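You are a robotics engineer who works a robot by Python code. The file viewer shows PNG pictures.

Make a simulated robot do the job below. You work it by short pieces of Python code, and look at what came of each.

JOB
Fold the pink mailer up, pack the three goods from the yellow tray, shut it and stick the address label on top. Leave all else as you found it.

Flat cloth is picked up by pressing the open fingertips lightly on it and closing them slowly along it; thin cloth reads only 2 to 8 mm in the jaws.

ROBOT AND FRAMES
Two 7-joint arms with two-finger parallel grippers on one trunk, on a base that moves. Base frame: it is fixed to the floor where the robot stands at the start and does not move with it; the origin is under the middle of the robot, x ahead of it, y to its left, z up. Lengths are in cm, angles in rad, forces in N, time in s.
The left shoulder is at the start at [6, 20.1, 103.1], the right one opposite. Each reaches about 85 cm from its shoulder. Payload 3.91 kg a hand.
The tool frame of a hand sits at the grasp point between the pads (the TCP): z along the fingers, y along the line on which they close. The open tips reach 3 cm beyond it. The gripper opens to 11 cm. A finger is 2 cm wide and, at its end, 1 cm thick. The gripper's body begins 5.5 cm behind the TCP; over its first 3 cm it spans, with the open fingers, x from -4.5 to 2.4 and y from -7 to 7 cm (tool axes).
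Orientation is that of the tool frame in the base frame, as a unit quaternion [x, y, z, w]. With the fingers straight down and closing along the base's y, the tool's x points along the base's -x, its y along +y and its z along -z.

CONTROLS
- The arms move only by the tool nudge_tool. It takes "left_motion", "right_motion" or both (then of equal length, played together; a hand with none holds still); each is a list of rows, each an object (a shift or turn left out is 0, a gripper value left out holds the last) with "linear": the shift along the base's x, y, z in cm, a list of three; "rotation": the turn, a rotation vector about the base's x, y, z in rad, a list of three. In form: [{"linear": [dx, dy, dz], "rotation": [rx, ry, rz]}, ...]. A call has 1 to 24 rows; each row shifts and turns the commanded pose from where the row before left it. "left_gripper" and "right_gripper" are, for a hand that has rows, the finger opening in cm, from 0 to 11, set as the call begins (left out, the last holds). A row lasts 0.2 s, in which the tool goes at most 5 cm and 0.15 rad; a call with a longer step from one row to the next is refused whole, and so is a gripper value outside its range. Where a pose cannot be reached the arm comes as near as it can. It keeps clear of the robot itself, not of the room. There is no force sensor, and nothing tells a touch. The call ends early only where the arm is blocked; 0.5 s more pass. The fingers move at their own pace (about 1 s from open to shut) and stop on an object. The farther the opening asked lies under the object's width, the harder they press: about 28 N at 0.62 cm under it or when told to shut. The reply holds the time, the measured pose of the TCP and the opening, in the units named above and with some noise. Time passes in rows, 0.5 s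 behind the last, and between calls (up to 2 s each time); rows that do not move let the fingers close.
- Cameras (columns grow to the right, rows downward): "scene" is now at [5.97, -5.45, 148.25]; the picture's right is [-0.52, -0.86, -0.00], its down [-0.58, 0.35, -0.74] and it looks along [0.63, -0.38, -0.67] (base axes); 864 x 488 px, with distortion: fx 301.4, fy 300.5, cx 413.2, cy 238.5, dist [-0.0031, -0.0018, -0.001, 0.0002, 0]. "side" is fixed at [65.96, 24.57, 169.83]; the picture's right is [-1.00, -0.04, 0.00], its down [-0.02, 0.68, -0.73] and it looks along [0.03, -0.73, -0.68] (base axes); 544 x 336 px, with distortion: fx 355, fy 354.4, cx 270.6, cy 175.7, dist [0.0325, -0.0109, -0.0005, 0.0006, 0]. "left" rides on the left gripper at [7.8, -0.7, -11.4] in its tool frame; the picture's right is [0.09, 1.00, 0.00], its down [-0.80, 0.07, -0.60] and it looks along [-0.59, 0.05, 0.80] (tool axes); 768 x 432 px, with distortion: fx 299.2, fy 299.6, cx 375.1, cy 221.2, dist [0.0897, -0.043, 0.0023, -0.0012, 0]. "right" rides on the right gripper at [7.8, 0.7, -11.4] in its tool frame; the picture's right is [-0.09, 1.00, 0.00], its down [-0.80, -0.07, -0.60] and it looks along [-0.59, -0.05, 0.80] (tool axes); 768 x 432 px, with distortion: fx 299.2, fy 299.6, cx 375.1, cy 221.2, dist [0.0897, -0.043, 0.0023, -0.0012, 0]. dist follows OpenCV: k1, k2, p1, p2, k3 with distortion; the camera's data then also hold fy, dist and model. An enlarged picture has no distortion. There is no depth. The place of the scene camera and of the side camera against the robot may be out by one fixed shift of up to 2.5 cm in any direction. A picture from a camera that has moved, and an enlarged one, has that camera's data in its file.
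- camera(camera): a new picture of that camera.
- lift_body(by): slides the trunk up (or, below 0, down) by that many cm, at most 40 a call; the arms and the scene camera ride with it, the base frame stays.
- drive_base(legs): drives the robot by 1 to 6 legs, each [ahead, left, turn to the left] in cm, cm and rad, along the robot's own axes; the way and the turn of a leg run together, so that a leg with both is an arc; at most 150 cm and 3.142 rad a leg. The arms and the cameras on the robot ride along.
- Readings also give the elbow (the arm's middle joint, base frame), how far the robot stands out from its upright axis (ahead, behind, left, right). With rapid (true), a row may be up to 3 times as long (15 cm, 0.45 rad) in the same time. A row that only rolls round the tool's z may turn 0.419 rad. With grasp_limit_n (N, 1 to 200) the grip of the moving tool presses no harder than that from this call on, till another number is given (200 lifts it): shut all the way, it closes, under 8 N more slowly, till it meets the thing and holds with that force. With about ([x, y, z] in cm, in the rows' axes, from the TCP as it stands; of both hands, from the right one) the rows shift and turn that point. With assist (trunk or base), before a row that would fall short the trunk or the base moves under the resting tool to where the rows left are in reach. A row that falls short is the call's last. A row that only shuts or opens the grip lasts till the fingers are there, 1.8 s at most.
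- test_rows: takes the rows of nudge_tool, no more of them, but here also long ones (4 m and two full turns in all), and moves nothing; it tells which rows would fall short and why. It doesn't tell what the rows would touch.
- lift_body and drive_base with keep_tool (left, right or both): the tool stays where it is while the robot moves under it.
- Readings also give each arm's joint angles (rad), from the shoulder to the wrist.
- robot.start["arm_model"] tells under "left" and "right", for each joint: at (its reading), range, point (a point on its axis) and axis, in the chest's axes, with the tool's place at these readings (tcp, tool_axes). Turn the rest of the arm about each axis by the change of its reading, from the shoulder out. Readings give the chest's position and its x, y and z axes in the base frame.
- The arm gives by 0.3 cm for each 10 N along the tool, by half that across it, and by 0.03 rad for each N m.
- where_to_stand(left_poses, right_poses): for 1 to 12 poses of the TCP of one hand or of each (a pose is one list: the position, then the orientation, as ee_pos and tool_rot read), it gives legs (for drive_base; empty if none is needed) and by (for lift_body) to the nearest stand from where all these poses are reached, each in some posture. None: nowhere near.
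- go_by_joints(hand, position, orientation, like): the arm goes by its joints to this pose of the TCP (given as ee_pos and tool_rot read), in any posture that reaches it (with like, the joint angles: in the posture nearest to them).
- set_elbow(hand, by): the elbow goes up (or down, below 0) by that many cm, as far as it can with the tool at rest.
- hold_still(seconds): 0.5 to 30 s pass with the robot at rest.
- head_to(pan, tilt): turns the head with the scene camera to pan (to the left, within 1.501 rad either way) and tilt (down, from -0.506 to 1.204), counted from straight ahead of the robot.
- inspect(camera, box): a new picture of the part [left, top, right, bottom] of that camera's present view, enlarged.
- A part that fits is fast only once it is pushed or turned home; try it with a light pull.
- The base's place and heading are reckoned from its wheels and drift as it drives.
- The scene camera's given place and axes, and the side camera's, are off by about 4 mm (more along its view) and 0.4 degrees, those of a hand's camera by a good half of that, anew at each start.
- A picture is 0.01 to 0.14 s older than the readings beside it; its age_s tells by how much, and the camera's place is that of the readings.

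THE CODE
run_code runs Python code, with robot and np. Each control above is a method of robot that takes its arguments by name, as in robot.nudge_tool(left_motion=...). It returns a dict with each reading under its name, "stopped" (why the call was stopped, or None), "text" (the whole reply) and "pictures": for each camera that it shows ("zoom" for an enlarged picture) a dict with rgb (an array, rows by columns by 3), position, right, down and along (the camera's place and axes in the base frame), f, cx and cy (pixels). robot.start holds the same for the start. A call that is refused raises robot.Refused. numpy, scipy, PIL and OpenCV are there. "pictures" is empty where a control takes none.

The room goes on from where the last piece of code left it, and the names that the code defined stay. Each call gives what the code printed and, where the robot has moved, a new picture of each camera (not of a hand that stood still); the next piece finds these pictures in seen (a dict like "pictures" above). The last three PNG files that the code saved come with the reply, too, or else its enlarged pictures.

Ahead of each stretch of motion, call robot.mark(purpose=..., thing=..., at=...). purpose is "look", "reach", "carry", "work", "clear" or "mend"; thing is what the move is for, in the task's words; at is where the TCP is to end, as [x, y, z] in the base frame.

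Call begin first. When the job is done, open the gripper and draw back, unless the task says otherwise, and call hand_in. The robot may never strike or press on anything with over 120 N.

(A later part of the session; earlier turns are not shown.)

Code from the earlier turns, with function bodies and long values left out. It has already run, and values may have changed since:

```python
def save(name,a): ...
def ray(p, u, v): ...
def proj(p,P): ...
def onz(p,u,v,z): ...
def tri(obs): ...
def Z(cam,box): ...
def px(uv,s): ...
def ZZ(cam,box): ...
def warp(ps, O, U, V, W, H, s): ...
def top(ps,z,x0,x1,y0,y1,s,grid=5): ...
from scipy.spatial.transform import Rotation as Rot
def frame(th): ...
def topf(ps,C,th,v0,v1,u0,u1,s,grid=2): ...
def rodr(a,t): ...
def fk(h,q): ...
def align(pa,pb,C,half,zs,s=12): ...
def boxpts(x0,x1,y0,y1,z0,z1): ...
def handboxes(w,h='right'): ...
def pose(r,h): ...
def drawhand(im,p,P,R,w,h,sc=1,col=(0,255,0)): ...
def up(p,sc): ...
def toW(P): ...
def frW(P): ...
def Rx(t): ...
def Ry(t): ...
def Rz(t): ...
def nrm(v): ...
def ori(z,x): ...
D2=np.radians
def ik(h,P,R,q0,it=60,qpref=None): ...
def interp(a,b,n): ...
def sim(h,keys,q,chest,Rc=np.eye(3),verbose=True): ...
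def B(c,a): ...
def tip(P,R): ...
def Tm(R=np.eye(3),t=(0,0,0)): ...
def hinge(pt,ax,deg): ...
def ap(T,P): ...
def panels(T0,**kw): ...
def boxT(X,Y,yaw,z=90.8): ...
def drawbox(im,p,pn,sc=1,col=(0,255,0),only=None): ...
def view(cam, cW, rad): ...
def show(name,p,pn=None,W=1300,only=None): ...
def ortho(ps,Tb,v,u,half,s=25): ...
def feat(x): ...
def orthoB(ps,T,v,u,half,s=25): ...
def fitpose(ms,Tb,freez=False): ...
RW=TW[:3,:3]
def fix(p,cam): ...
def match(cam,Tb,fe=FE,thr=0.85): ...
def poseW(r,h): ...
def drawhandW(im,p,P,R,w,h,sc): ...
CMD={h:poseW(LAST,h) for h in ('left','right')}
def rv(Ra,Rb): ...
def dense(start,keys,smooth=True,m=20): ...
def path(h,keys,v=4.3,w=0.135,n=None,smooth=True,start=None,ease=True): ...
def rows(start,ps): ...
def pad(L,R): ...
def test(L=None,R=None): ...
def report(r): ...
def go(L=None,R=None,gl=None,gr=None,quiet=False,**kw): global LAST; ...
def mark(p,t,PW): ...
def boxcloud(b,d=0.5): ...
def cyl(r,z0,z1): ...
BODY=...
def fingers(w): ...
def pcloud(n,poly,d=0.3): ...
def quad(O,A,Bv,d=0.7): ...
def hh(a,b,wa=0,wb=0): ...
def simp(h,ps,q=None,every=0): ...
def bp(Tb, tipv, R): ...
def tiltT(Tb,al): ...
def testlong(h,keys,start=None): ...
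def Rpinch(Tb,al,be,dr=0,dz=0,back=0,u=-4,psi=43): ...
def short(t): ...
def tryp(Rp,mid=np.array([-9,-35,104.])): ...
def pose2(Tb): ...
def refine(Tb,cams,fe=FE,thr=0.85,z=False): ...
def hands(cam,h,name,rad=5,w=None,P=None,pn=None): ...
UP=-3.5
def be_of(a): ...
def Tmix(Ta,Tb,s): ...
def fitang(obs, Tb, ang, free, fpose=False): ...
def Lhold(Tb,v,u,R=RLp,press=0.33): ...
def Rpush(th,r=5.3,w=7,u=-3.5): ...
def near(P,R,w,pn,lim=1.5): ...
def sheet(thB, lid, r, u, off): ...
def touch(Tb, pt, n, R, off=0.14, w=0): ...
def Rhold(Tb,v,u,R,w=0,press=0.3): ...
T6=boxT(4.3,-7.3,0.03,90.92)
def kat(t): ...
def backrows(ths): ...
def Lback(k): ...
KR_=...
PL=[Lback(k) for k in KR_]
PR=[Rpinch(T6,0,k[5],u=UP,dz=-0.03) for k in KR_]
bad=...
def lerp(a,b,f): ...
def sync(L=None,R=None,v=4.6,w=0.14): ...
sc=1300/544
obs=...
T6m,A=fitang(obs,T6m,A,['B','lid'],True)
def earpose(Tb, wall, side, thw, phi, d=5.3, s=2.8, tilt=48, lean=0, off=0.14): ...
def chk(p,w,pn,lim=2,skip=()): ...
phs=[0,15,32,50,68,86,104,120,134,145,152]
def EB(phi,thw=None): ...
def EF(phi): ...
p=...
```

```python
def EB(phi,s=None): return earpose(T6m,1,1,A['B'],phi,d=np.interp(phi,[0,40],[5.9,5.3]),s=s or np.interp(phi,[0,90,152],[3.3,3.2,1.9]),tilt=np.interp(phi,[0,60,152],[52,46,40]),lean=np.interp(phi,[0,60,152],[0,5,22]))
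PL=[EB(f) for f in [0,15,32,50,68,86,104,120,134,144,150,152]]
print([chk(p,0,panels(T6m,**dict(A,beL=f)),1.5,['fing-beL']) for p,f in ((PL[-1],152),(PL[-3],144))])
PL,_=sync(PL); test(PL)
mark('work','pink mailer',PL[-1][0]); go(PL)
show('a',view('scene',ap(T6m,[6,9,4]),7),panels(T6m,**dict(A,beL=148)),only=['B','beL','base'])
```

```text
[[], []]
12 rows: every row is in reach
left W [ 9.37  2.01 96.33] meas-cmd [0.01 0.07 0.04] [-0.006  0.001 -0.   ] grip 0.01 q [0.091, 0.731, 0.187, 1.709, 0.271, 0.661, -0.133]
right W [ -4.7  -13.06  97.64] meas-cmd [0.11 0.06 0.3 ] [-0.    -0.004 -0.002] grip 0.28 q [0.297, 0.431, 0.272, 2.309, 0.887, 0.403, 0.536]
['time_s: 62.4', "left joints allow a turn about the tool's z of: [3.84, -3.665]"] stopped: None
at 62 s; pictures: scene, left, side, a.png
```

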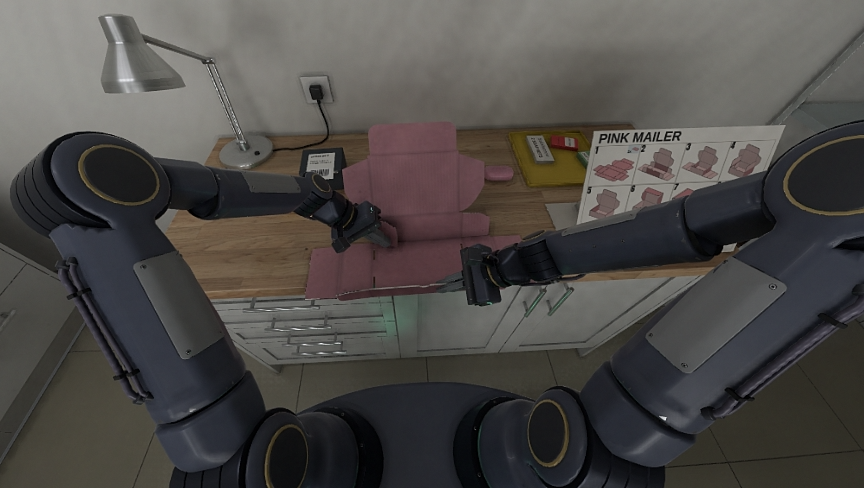

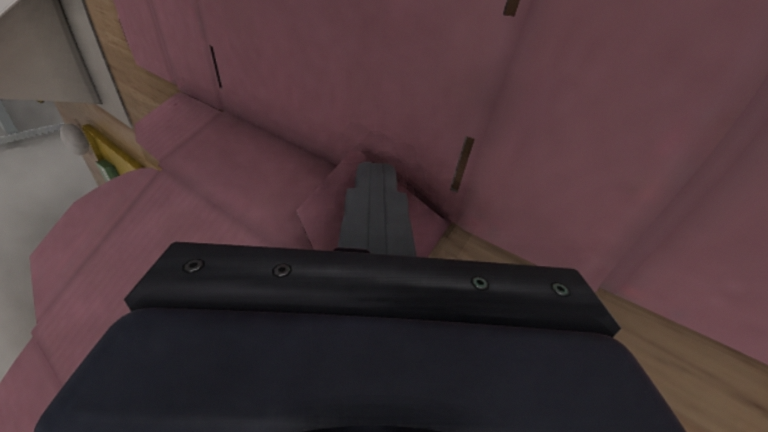

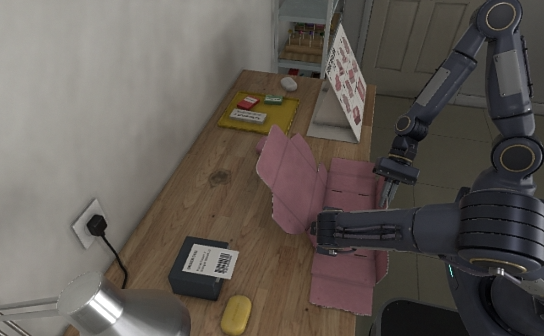

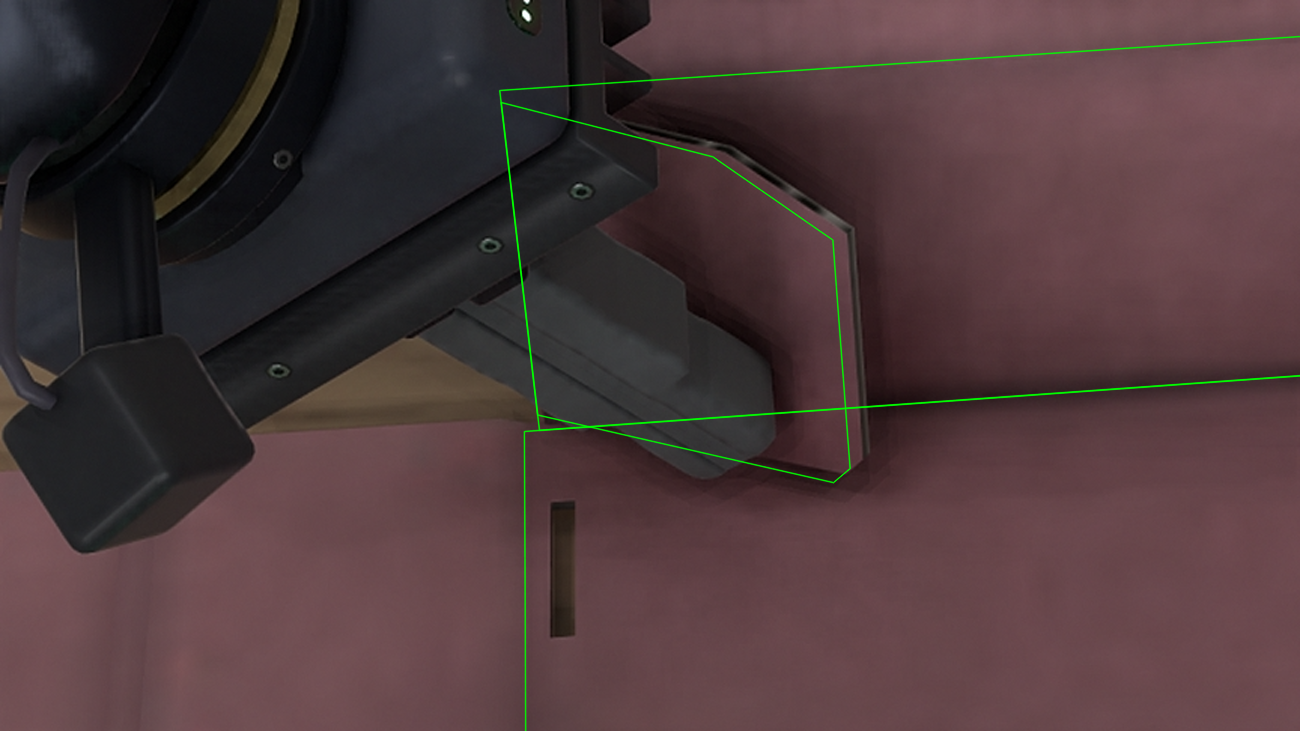

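```python
def withz(T,z): T=T.copy(); T[2,3]=z; return T
def flap(side,th,rho):
    # returns hinge 2, direction and outer normal of the inner wall (box frame)
    e=lambda a: np.array([0,side*np.cos(D2(a)),np.sin(D2(a))])
    H2=np.array([0,side*11.85,-0.14])+7.35*e(th)+0.65*e(th+rho/2); g=th+rho
    return H2,e(g),-e(g+90)
def rollpose(Tb,side,th,rho,tau,lean,v,c,w):
    H2,e,m=flap(side,th,rho)
    z0=np.array([0,-side*np.sin(D2(tau)),-np.cos(D2(tau))]); z=z0*np.cos(D2(lean))+np.array([np.sin(D2(lean)),0,0])
    y=np.array([0,np.cos(D2(tau)),-side*np.sin(D2(tau))]); R=np.stack([np.cross(y,z),y,z],1)
    yi=-side
    cen=R@np.array([0,yi*(w/2+0.45),2.9]); C=boxpts(-1,1,*sorted([yi*w/2,yi*(w/2+0.9)]),2.9,2.95)@R.T
    pt=H2+c*e+np.array([v,0,0]); P=pt-cen+m*((cen@m)-(C@m).min()+0.14)
    # the free edge may ride on the finger's back
    Bk=np.array([[x,yi*(w/2+1.0),zz] for x in (-1,1) for zz in np.linspace(0,2.6,14)])@R.T+P-H2
    ins=(Bk@e<7.15); pen=0.14-(Bk[ins]@m).min() if ins.any() else 0
    if pen>0: P=P+m*pen
    return (ap(Tb,P),Tb[:3,:3]@R)
TL=withz(T6m,91.15)
#      th  rho tau lean v    c
RK=[(-2.5,0,55,24,-5.5,5.4),(5,0,55,24,-5.5,5.4),(14,2,55,24,-5.5,5.4),(24,8,55,23,-5.5,5.3),(35,17,54,20,-5.2,5.2),(46,27,52,16,-4.3,5.1),(57,35,50,12,-3.1,5.0),(68,42,48,8,-1.9,4.9),(78,49,46,4,-0.9,4.8),(85,57,43,1,-0.3,4.8),
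    (89,68,39,0,0,4.8),(90,80,35,0,0,4.8),(90,92,31,0,0,4.8),(90,104,24,0,0,4.8),(90,116,16,0,0,4.9),(88,129,8,0,0,5.0),(85,140,2,0,0,5.1)]
A.update(beL=82,feL=82)
for k in RK:
    p=rollpose(TL,1,*k,6); th,rho=k[:2]
    pn=panels(withz(T6m,91.01),**dict(A,oL=max(th,0),sL=rho/2,iL=rho/2,F=76 if th<75 else 87,B=np.interp(rho,[60,130],[64.6,85])))
    of=ap(np.linalg.inv(TL),p[0]+p[1]@np.array([0,3,3])); wallu=11.85+0.14+of[2]/np.tan(D2(max(th,1)))
    print(k[:3],p[0].round(1),'outer tip u,h %.1f %.1f gap %.1f'%(of[1],of[2],of[1]-wallu),chk(p,6,pn,1.5),hh(p,CMD['right'],6))
```

```text
(-2.5, 0, 55) [-3.3 21.7 87. ] outer tip u,h 28.8 -8.2 gap 484.4 ['fing-iL 0.0', 'fing-TABLE 1.0'] 28.2
(5, 0, 55) [-3.3 21.9 89.1] outer tip u,h 29.0 -6.1 gap 86.5 ['fing-iL 0.1', 'fing-TABLE 1.0'] 27.9
(14, 2, 55) [-3.3 21.7 91.9] outer tip u,h 28.8 -3.3 gap 30.0 ['fing-iL 0.1', 'fing-TABLE 1.2'] 27.3
(24, 8, 55) [-3.2 20.6 95.2] outer tip u,h 27.7 -0.0 gap 15.8 ['fing-iL 0.1', 'fing-TABLE 1.1'] 26.1
(35, 17, 54) [-2.7 18.8 98.2] outer tip u,h 25.8 2.9 gap 9.6 ['fing-iL 0.1'] 24.4
(46, 27, 52) [ -1.5  16.2 100.5] outer tip u,h 23.3 5.2 gap 6.3 ['fing-iL 0.1'] 22.4
(57, 35, 50) [ -0.   13.4 102. ] outer tip u,h 20.5 6.7 gap 4.2 ['fing-iL 0.1'] 20.2
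(68, 42, 48) [  1.5  10.4 102.6] outer tip u,h 17.6 7.2 gap 2.7 ['fing-iL 0.1'] 17.9
(78, 49, 46) [  2.8   7.7 102.4] outer tip u,h 15.0 7.0 gap 1.5 ['fing-iL 0.1'] 15.8
(85, 57, 43) [  3.6   5.8 101.8] outer tip u,h 13.2 6.5 gap 0.7 ['fing-feL 0.9', 'fing-oL 0.8', 'fing-sL 1.1', 'fing-iL 0.2'] 14.2
(89, 68, 39) [  4.    4.5 101.1] outer tip u,h 12.3 5.8 gap 0.2 ['fing-feL 0.1', 'fing-beL 1.1', 'fing-oL 0.3', 'fing-sL 1.1', 'fing-iL 0.1'] 12.9
(90, 80, 35) [  4.    3.9 100.5] outer tip u,h 12.0 5.1 gap 0.0 ['fing-feL 0.1', 'fing-beL 0.7', 'fing-oL 0.2', 'fing-sL 1.3', 'fing-iL 0.1'] 12.1
(90, 92, 31) [ 4.   3.7 99.8] outer tip u,h 12.0 4.5 gap 0.1 ['fing-feL 0.1', 'fing-beL 0.4', 'fing-oL 0.2', 'fing-iL 0.1'] 11.6
(90, 104, 24) [ 4.   3.6 99.3] outer tip u,h 12.4 4.2 gap 0.4 ['fing-feL 0.1', 'fing-beL 0.3', 'fing-oL 0.6', 'fing-iL 0.1'] 11.3
(90, 116, 16) [ 4.   3.5 98.8] outer tip u,h 12.9 4.0 gap 0.9 ['fing-feL 0.3', 'fing-beL 0.3', 'fing-oL 1.0', 'fing-iL 0.2'] 11.3
(88, 129, 8) [ 4.   3.7 98.4] outer tip u,h 13.6 3.9 gap 1.5 ['fing-feL 1.1', 'fing-beL 1.1', 'fing-iL 0.1'] 11.7
(85, 140, 2) [ 4.   4.2 98.1] outer tip u,h 14.4 3.9 gap 2.1 ['fing-iL 0.1'] 12.0
at 62 s; pictures: none, as the robot has not moved
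```

```python
def EF(phi,side=1,Tb=None,be=76): return earpose(TL if Tb is None else Tb,-1,side,be,phi,d=5.4,s=2.8,tilt=np.interp(phi,[0,152],[48,42]),lean=np.interp(phi,[0,90,152],[-8,-5,4]))
Ro=EF(0)[1]
def tipat(Tb,vuh,Rw): return (ap(Tb,vuh)-3*Rw[:,2],Rw)
back=[EB(140,1.9),EB(120,1.9),EB(98,1.9),EB(76,2.0)]
Rm=lerp(back[-1],EF(0),0.5)[1]
tr=path('left',[tipat(TL,[-1.5,18.5,3.6],Rm),tipat(TL,[-6.5,21,3.0],Ro),tipat(TL,[-10,20.3,2.7],Ro),EF(-8)],start=back[-1],v=3.2,ease=False)
fold=[EF(f) for f in [12,32,52,72,92,110,126,140,149,153]]
for p in tr: print(p[0].round(1),chk(p,0,panels(T6m,**dict(A,feL=-4)),1.5))
PL,_=sync(back+tr+fold); test(PL)
mark('work','pink mailer',PL[-1][0]); go(PL)
show('a',view('scene',ap(T6m,[0,9,4]),9),panels(T6m,**dict(A,feL=152)),only=['B','beL','base','feL','F'])
```

```text
[ 6.1 10.6 96.7] []
[ 3.5 12.4 96.8] []
[ 0.8 13.9 96.7] []
[-1.9 15.3 96.3] []
[-5.  15.5 95.9] ['fing-feL 1.4']
[-7.3 14.2 95.5] ['fing-feL 0.5']
[-7.3 11.1 95. ] ['fing-feL 0.4']
21 rows: every row is in reach
left W [-1.24  1.77 96.8 ] meas-cmd [-0.09  0.05  0.08] [ 0.    -0.006  0.004] grip 0.01 q [0.241, 0.538, 0.305, 2.175, 0.661, 0.372, -0.552]
right W [ -4.77 -13.22  97.61] meas-cmd [ 0.04 -0.1   0.27] [ 0.001 -0.004  0.002] grip 0.28 q [0.297, 0.431, 0.271, 2.309, 0.885, 0.405, 0.538]
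['time_s: 66.9', "left joints allow a turn about the tool's z of: [4.189, -4.014]"] stopped: None
at 67 s; pictures: scene, left, side, a.png
```

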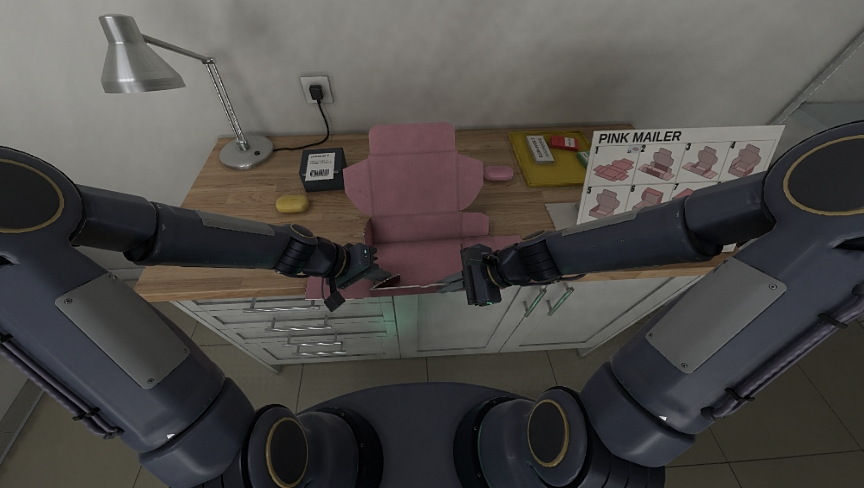

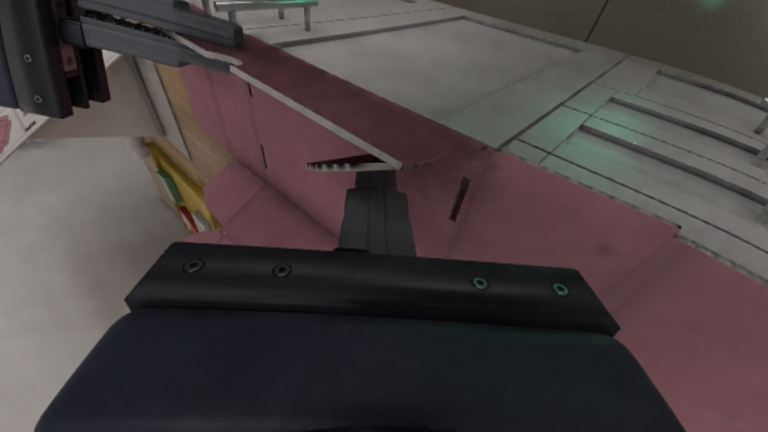

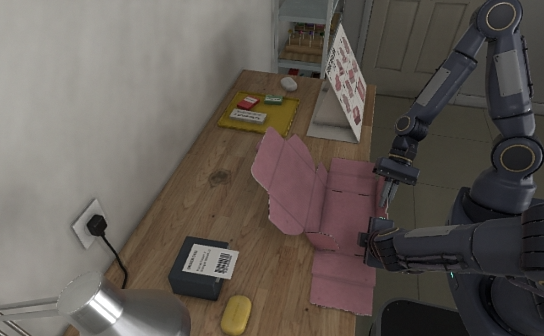

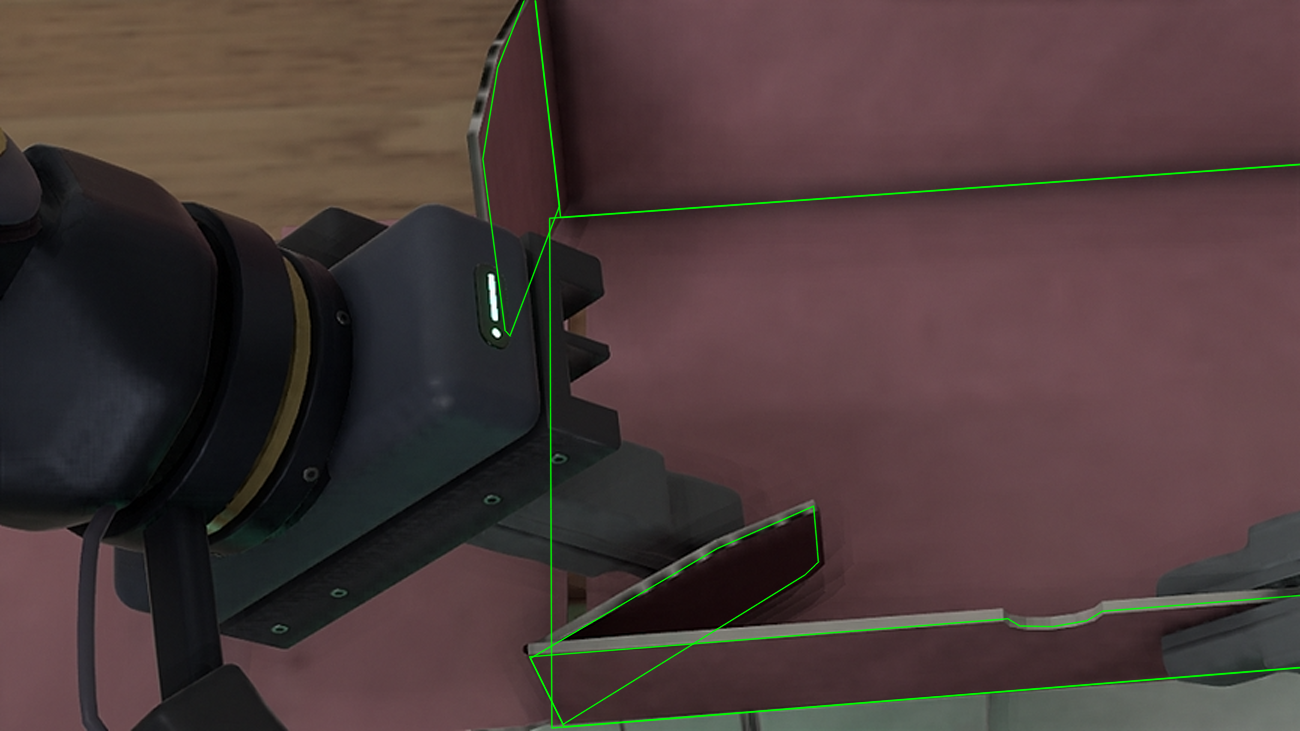

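```python
back=[EF(f) for f in (140,120,98,76)]
pre=rollpose(TL,1,-2.5,0,55,24,-9.4,5.4,6); Rp_=pre[1]
Rm=lerp(back[-1],pre,0.6)[1]
k1=tipat(TL,[-5,18.5,3.8],lerp(back[-1],pre,0.35)[1]); k2=tipat(TL,[-10,22.5,3.0],lerp(back[-1],pre,0.8)[1])
tr=path('left',[k1,k2],start=back[-1],v=3.5,ease=False)
PL1,_=sync(back+tr)
PL2=path('left',[(lerp(k2,pre,0.55)[0]+[-0.5,0,0],Rp_),pre],start=k2,v=2.2)
pn=panels(T6m,**A)
for p in tr: print(p[0].round(1),chk(p,0,pn,1.5))
for p in PL2: print(p[0].round(1),chk(p,0,pn,1.5),chk(p,6,pn,1.5))
print(testlong('left',PL1+PL2+[rollpose(TL,1,*k,6) for k in RK[:4]]))
mark('reach','pink mailer',pre[0])
go(PL1,quiet=True); go(PL2,gl=6)
hands('left','left','a',5,pn=pn); show('b',view('side',[8,-4,97],15),pn); hands('scene','left','c',8,pn=pn)
```

```text
[-1.2 11.1 96.8] []
[-2.7 13.7 96.8] []
[-4.9 15.7 96.4] []
[-7.6 17.  95.8] []
[-7.8 17.6 94.7] [] []
[-7.9 18.5 93. ] [] []
[-7.9 19.4 91.2] [] []
[-7.8 20.3 89.5] [] []
[-7.4 21.2 87.8] [] []
[-7.2 21.6 87. ] [] []
every row is in reach
left W [-7.32 21.5  86.98] meas-cmd [-0.12 -0.09 -0.04] [0.001 0.002 0.005] grip 6.04 q [1.278, 0.773, 0.419, 2.161, 0.801, 0.599, -1.524]
right W [ -4.61 -12.93  97.68] meas-cmd [0.2  0.2  0.34] [ 0.001 -0.004  0.002] grip 0.28 q [0.297, 0.435, 0.271, 2.307, 0.885, 0.407, 0.536]
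['time_s: 71.1', "left joints allow a turn about the tool's z of: [3.142, -4.887]"] stopped: None
at 71 s; pictures: scene, left, side, a.png, b.png, c.png
```

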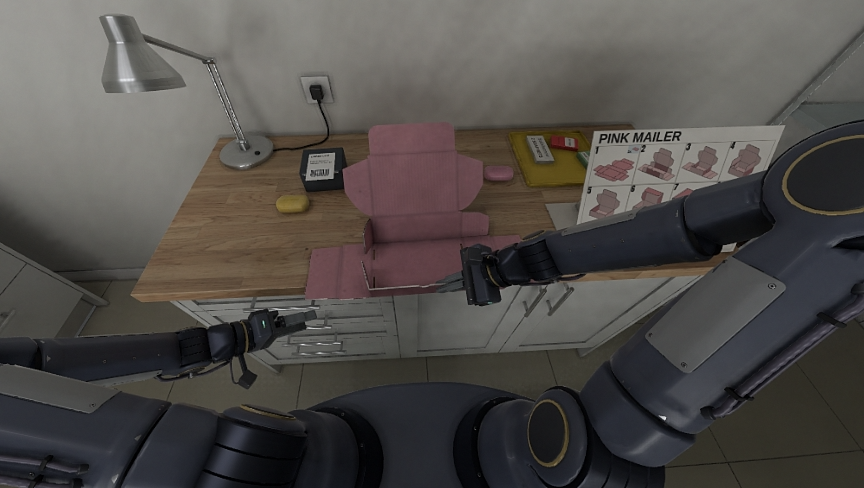

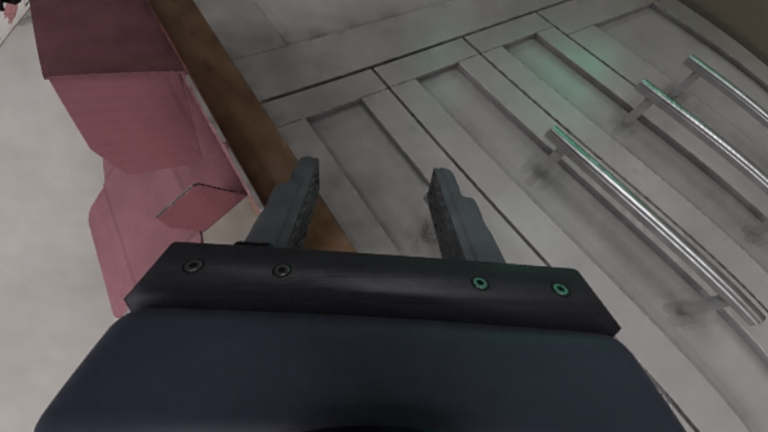

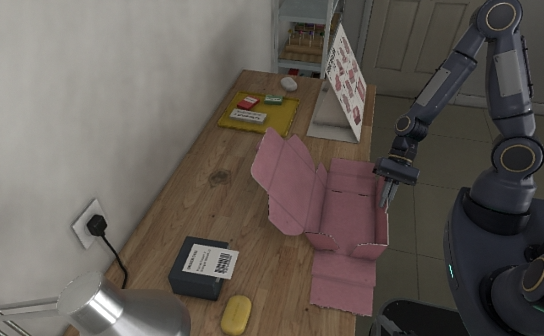

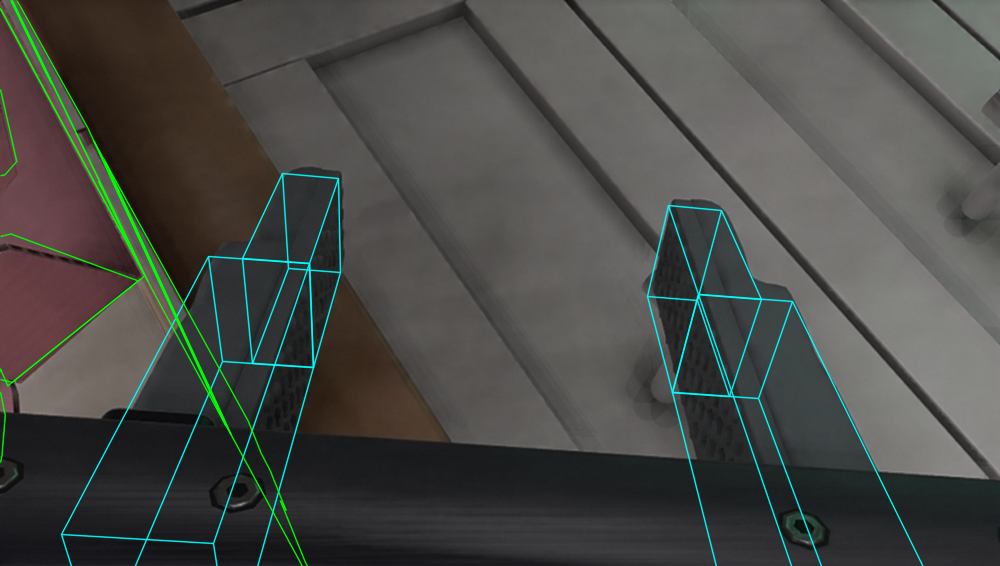

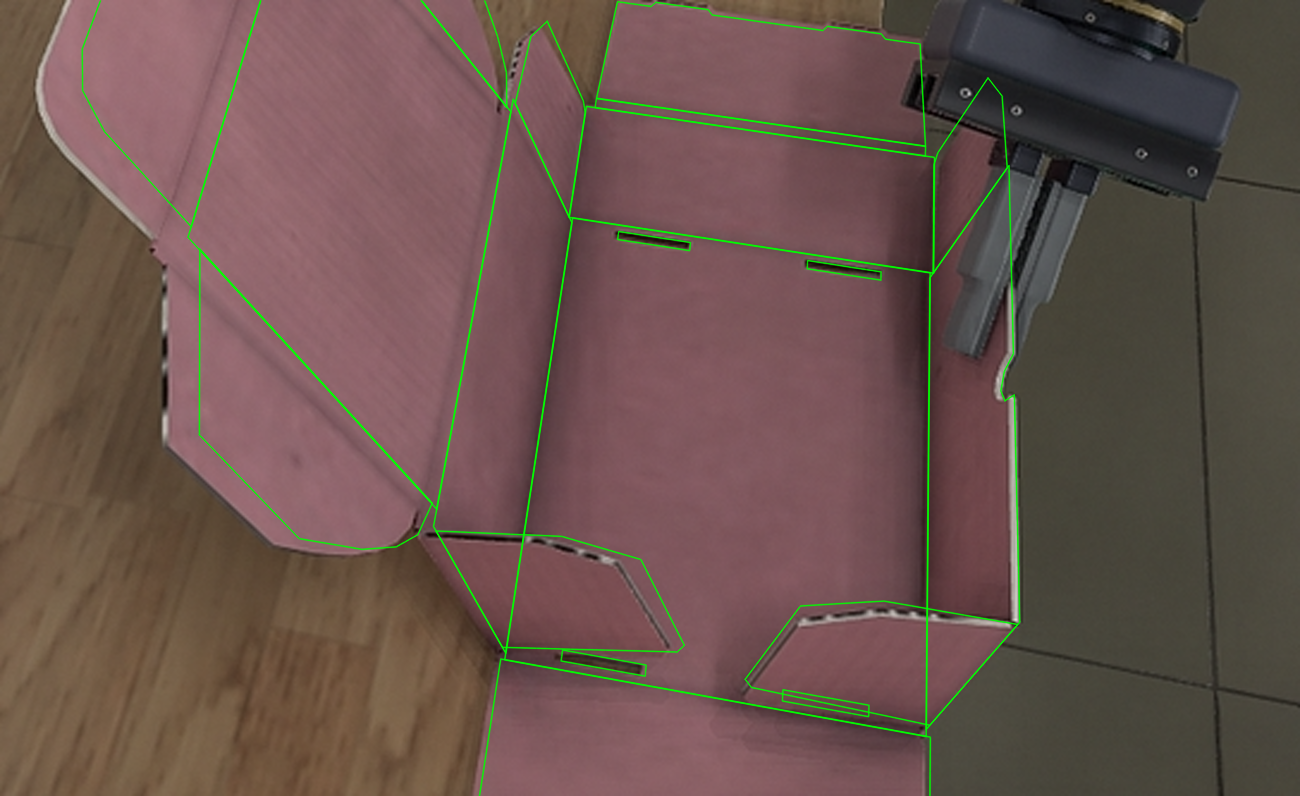

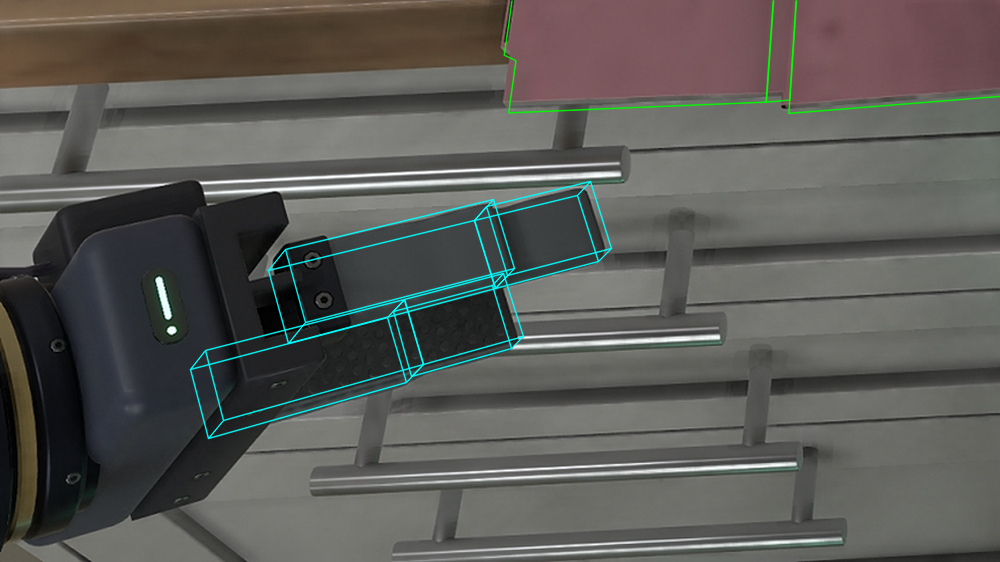

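```python
Pc,Rc=CMD['left']; ps=view('scene',Pc+1.5*Rc[:,2],8); sc=1000/ps['rgb'].shape[1]
pl=fix(robot.camera(camera='left')['pictures']['left'],'left')
for a,b in (((722,328),(555,131)),((800,457),(643,85)),((843,532),(691,62))):
    X,res=tri([(ps,*px(a,sc)),(pl,*b)]); print(toW(X).round(1),res)
Xh=toW(X)[0]; d=RW.T@ray(ps,*px((625,163),sc)); o=toW(ps['position']); print('top handle',(o+d*(Xh-o[0])/d[0]).round(1))
p0=rollpose(TL,1,*RK[0],6); Q=np.vstack([BODY,fingers(6)])@p0[1].T+p0[0]; low=Q[Q[:,2]<87]; print('hand: max X',low[:,0].max().round(1),'min z',Q[:,2].min().round(1))
p=view('side',[8,-4,97],15); sc=1300/544
obs=[(p,sc,(165,442),'wL',(27.15,17.1)),(p,sc,(153,250),'lid',(30.05,10.75)),(p,sc,(420,533),'B',(15.05,11.55)),(p,sc,(616,563),'beL',(13.25,18.8)),(p,sc,(527,538),'beL',(14.5,16.3)),(p,sc,(800,622),'feL',(-13.2,18.8)),(p,sc,(1015,622),'F',(-14.9,11.55)),(p,sc,(654,241),'base',(4.05,-11.2)),(p,sc,(843,270),'base',(-4.05,-11.2)),(p,sc,(603,663),'base',(4.05,11.2))]
T6m,A=fitang(obs,T6m,A,['B','lid','beL','feL','F'],True)
```

```text
[ 0.1 19.5 64.8] [0.03 0.03]
[ 0.1 19.5 50.4] [0.1 0.1]
[ 0.4 19.7 39.5] [0.18 0.18]
top handle [ 0.4 19.7 78.8]
hand: max X -1.2 min z 81.9
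{'B': 58.7, 'lid': -8.9, 'beL': 77.4, 'feL': 77.3, 'F': 77.0} (array([ 4.38, -7.28, 90.92]), 0.0355) res [0.08 0.04 0.24 0.11 0.26 0.04 0.06 0.01 0.03 0.03]
at 71 s; pictures: 779_zoom.png, 782_zoom.png
```

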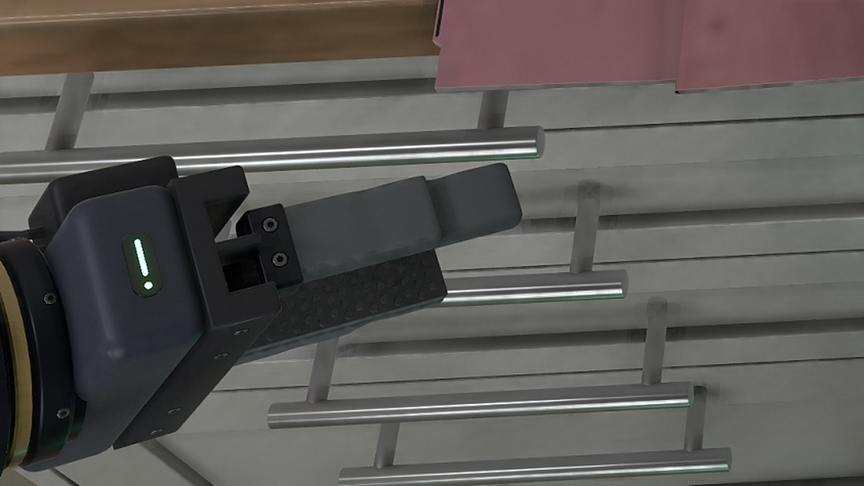

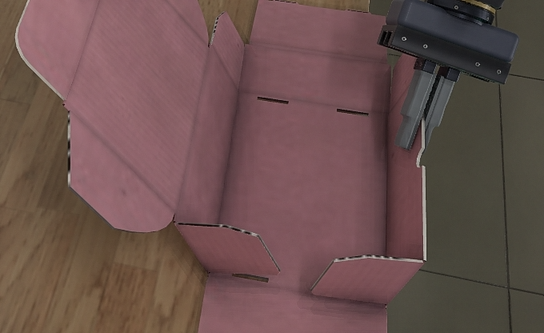

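```python
TL=withz(T6m,91.15)
RKa=[(-2.5,0,55,24,-7.2,5.4),(-2.5,0,55,24,-5.6,5.4),(2,0,55,24,-5.5,5.4),(8,0,55,24,-5.5,5.4),(15,2,55,24,-5.5,5.4),(22,7,55,23,-5.5,5.3),(29,12,55,22,-5.4,5.25),(36,18,54,20,-5.1,5.2),(44,25,52,17,-4.5,5.1),(52,31,51,14,-3.7,5.0),(60,37,50,11,-2.8,5.0),(68,42,48,8,-1.9,4.9),(75,47,47,5,-1.2,4.8),(81,52,45,3,-0.6,4.8),(85,57,43,1,-0.3,4.8)]
PL=[rollpose(TL,1,*k,6) for k in RKa]
PR=[Rpinch(T6,0,np.interp(k[0],[65,85],[76,85]),u=UP,dz=-0.03) for k in RKa]
PL,PR=sync(PL,PR); test(PL,PR)
mark('work','pink mailer',PL[-1][0]); go(PL,PR)
A.update(oL=85,sL=28.5,iL=28.5,F=85,feL=87,beL=88)
pn=panels(T6m,**A); only=['B','beL','feL','F','oL','sL','iL','base']
show('a',view('scene',ap(T6m,[0,10,6]),9),pn,only=only); show('b',view('right',ap(T6m,[0,11,6]),9),pn,only=only); show('c',view('side',ap(T6m,[2,10,6]),10),pn,only=only)
```

```text
15 rows: every row is in reach
left W [  3.53   5.96 101.97] meas-cmd [-0.04  0.16  0.12] [ 0.006 -0.002 -0.001] grip 6.0 q [0.339, 0.503, 0.368, 1.901, 0.321, 0.759, -0.22]
right W [ -3.63 -13.09  97.88] meas-cmd [ 0.14 -0.    0.36] [ 0.003 -0.012 -0.012] grip 0.29 q [0.154, 0.456, 0.124, 2.201, 0.714, 0.555, 0.836]
['time_s: 74.5', "left joints allow a turn about the tool's z of: [4.014, -3.665]", "right joints allow a turn about the tool's z of: [2.443, -5.585]"] stopped: None
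at 75 s; pictures: scene, right, left, side, a.png, b.png, c.png
```

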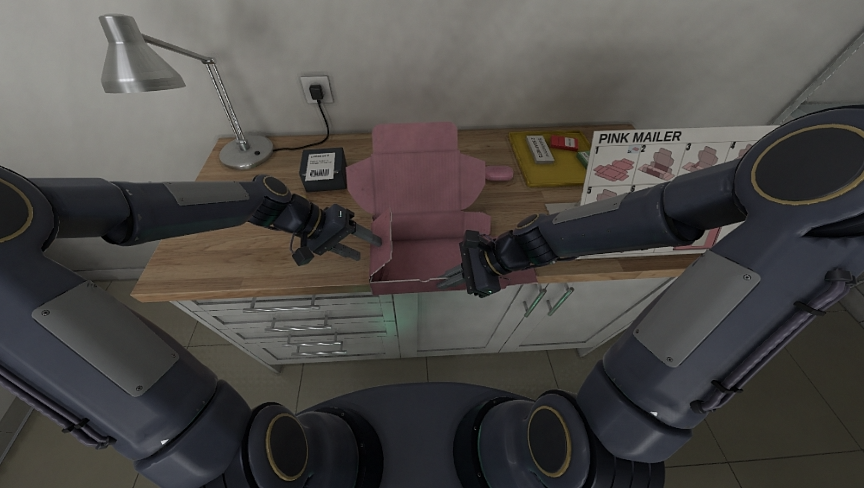

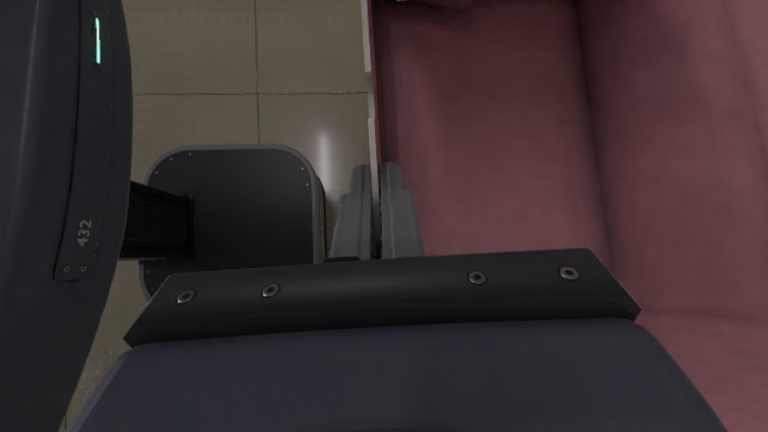

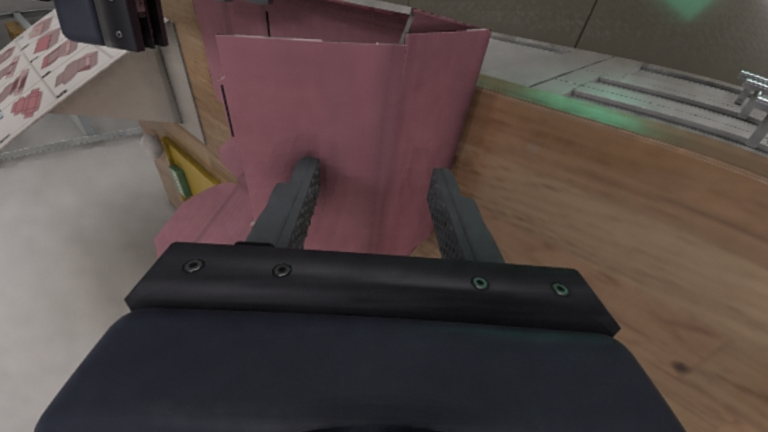

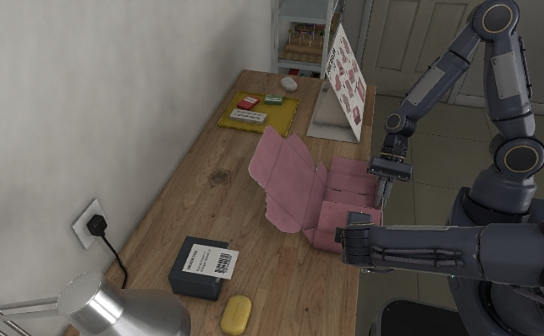

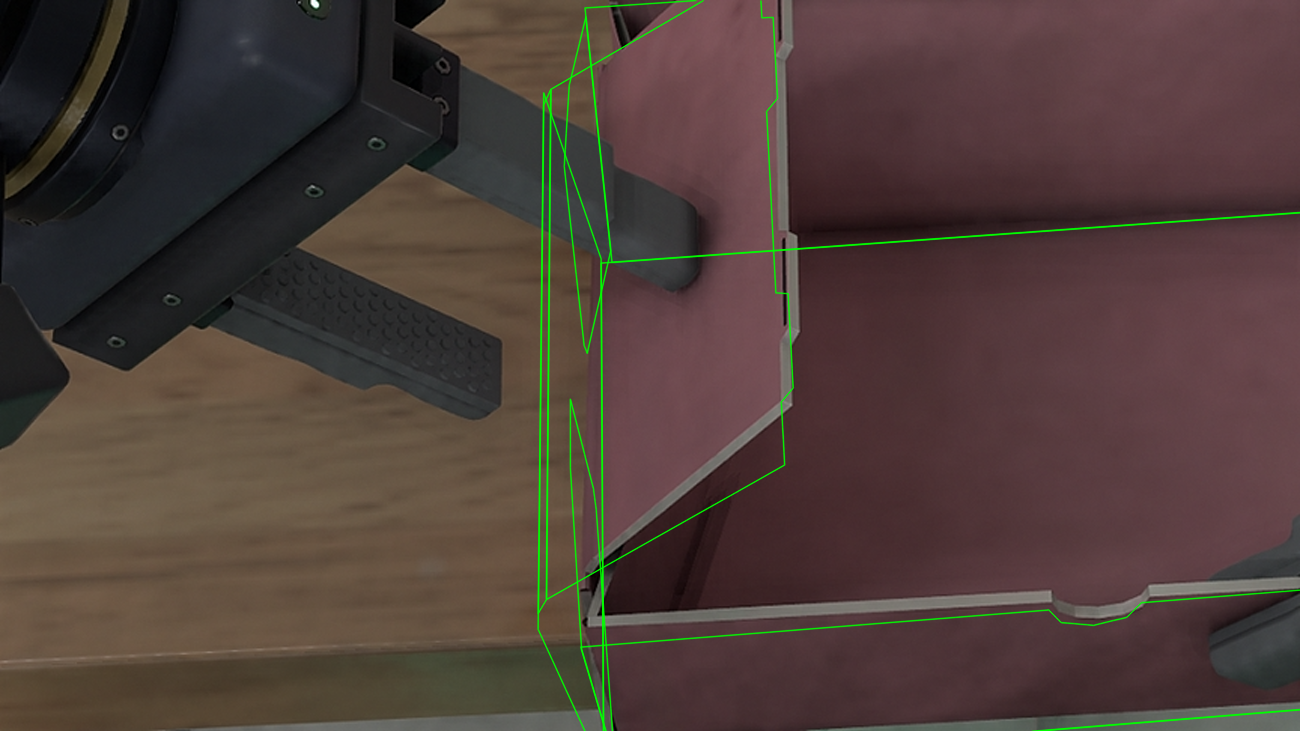

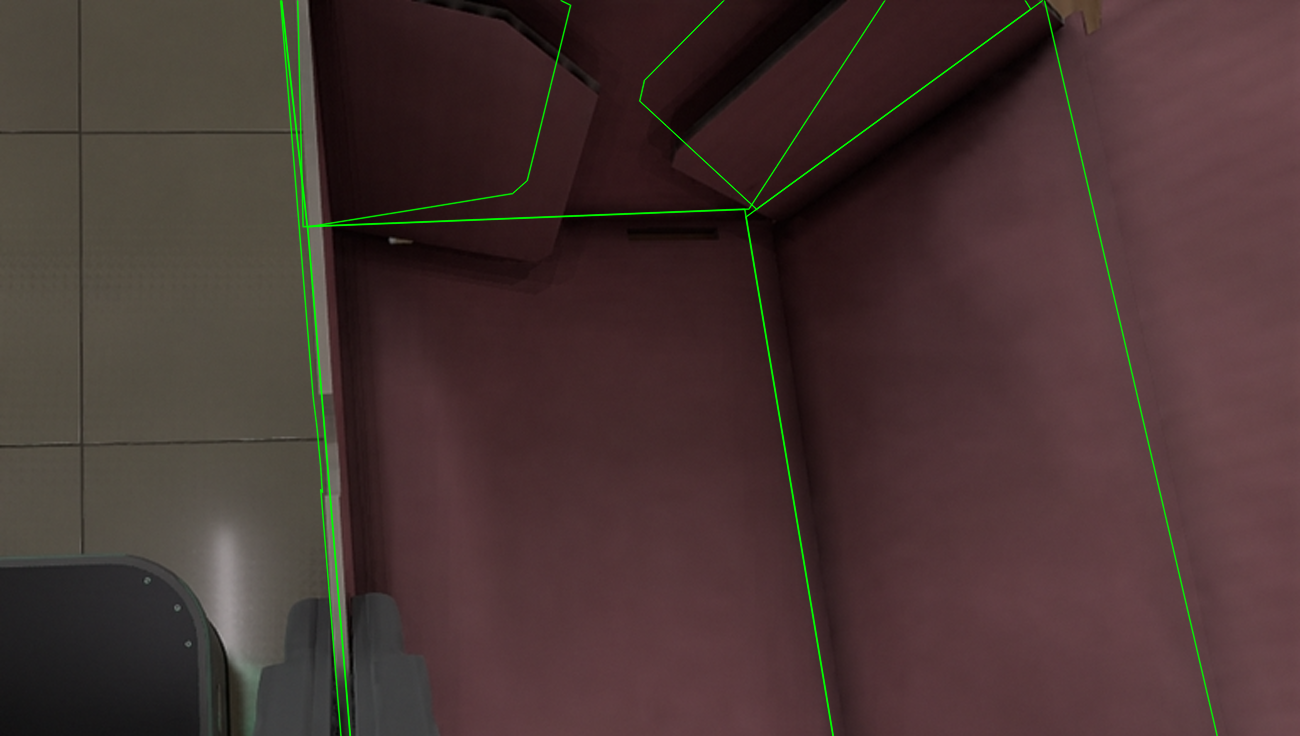

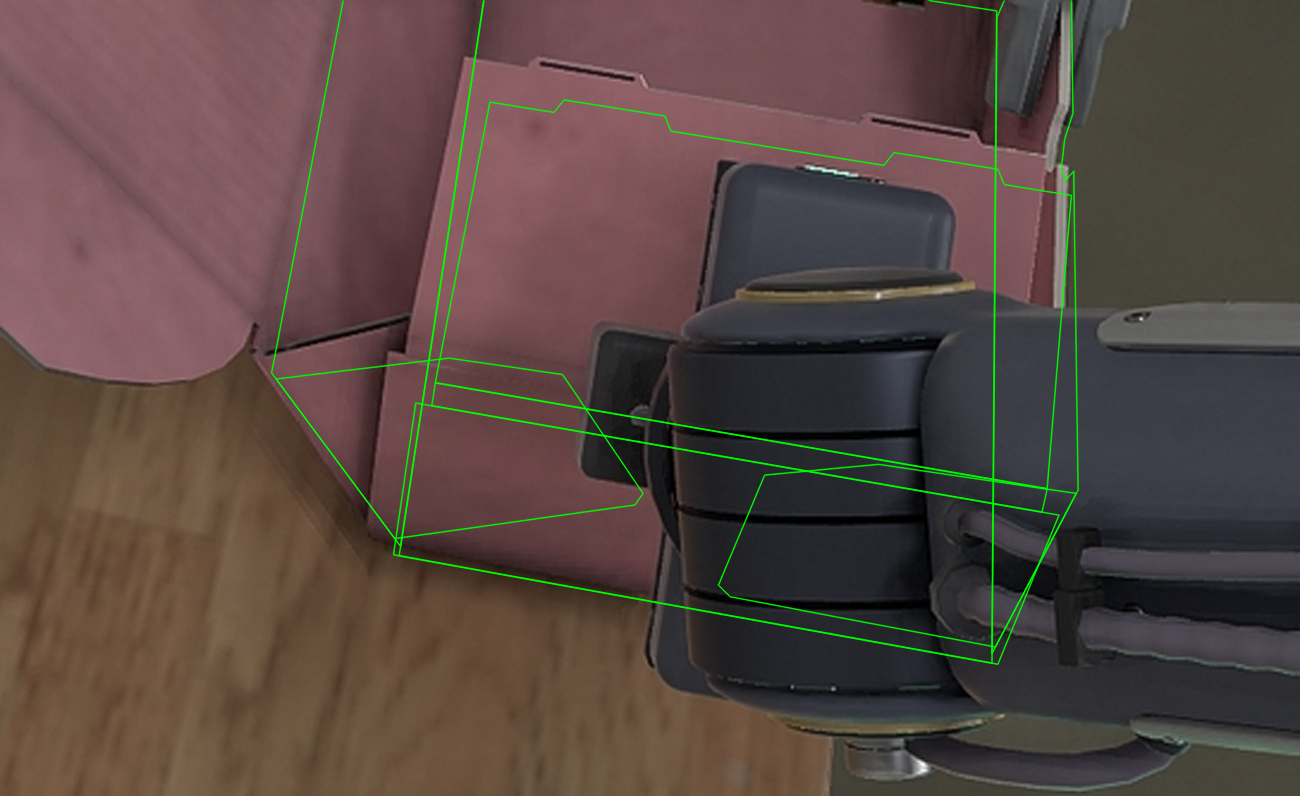

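```python
pa=view('scene',ap(T6m,[0,10,6]),9); pb=view('right',ap(T6m,[0,11,6]),9); pc=view('side',ap(T6m,[2,10,6]),10); pl=fix(robot.camera(camera='left')['pictures']['left'],'left')
sa,sb,sc=1300/864,1300/768,1300/544
obs=[(pa,sa,(787,402),'iL',(-7.1,26.95)),(pa,sa,(592,562),'iL',(-7.4,19.85)),(pa,sa,(590,623),'F',(-14.9,11.55)),(pa,sa,(1052,597),'F',(-14.9,1.05)),
(pc,sc,(465,58),'iL',(7.1,26.95)),(pc,sc,(1045,156),'iL',(-7.1,26.95)),(pc,sc,(389,352),'oL',(7.8,19.2)),(pc,sc,(370,535),'oL',(7.8,11.85)),(pc,sc,(256,353),'B',(15.05,11.55))]
T7,A7=fitang(obs,T6m,A,['oL','sL','iL','B','F'],True)
pn=panels(T7,**dict(A7,feL=98,beL=102))
show('a',pb,pn,only=only); show('b',pl,pn,only=only)
im=up(pb,sb).astype(float); save('c.png',np.clip(255*(im/255)**0.55,0,255))
```

```text
{'oL': 93.1, 'sL': 6.3, 'iL': 31.5, 'B': 61.8, 'F': 82.7} (array([ 5.07, -7.55, 90.92]), 0.0228) res [0.1  0.04 0.07 0.08 0.02 0.08 0.02 0.17 0.05]
at 75 s; pictures: a.png, b.png, c.png
```

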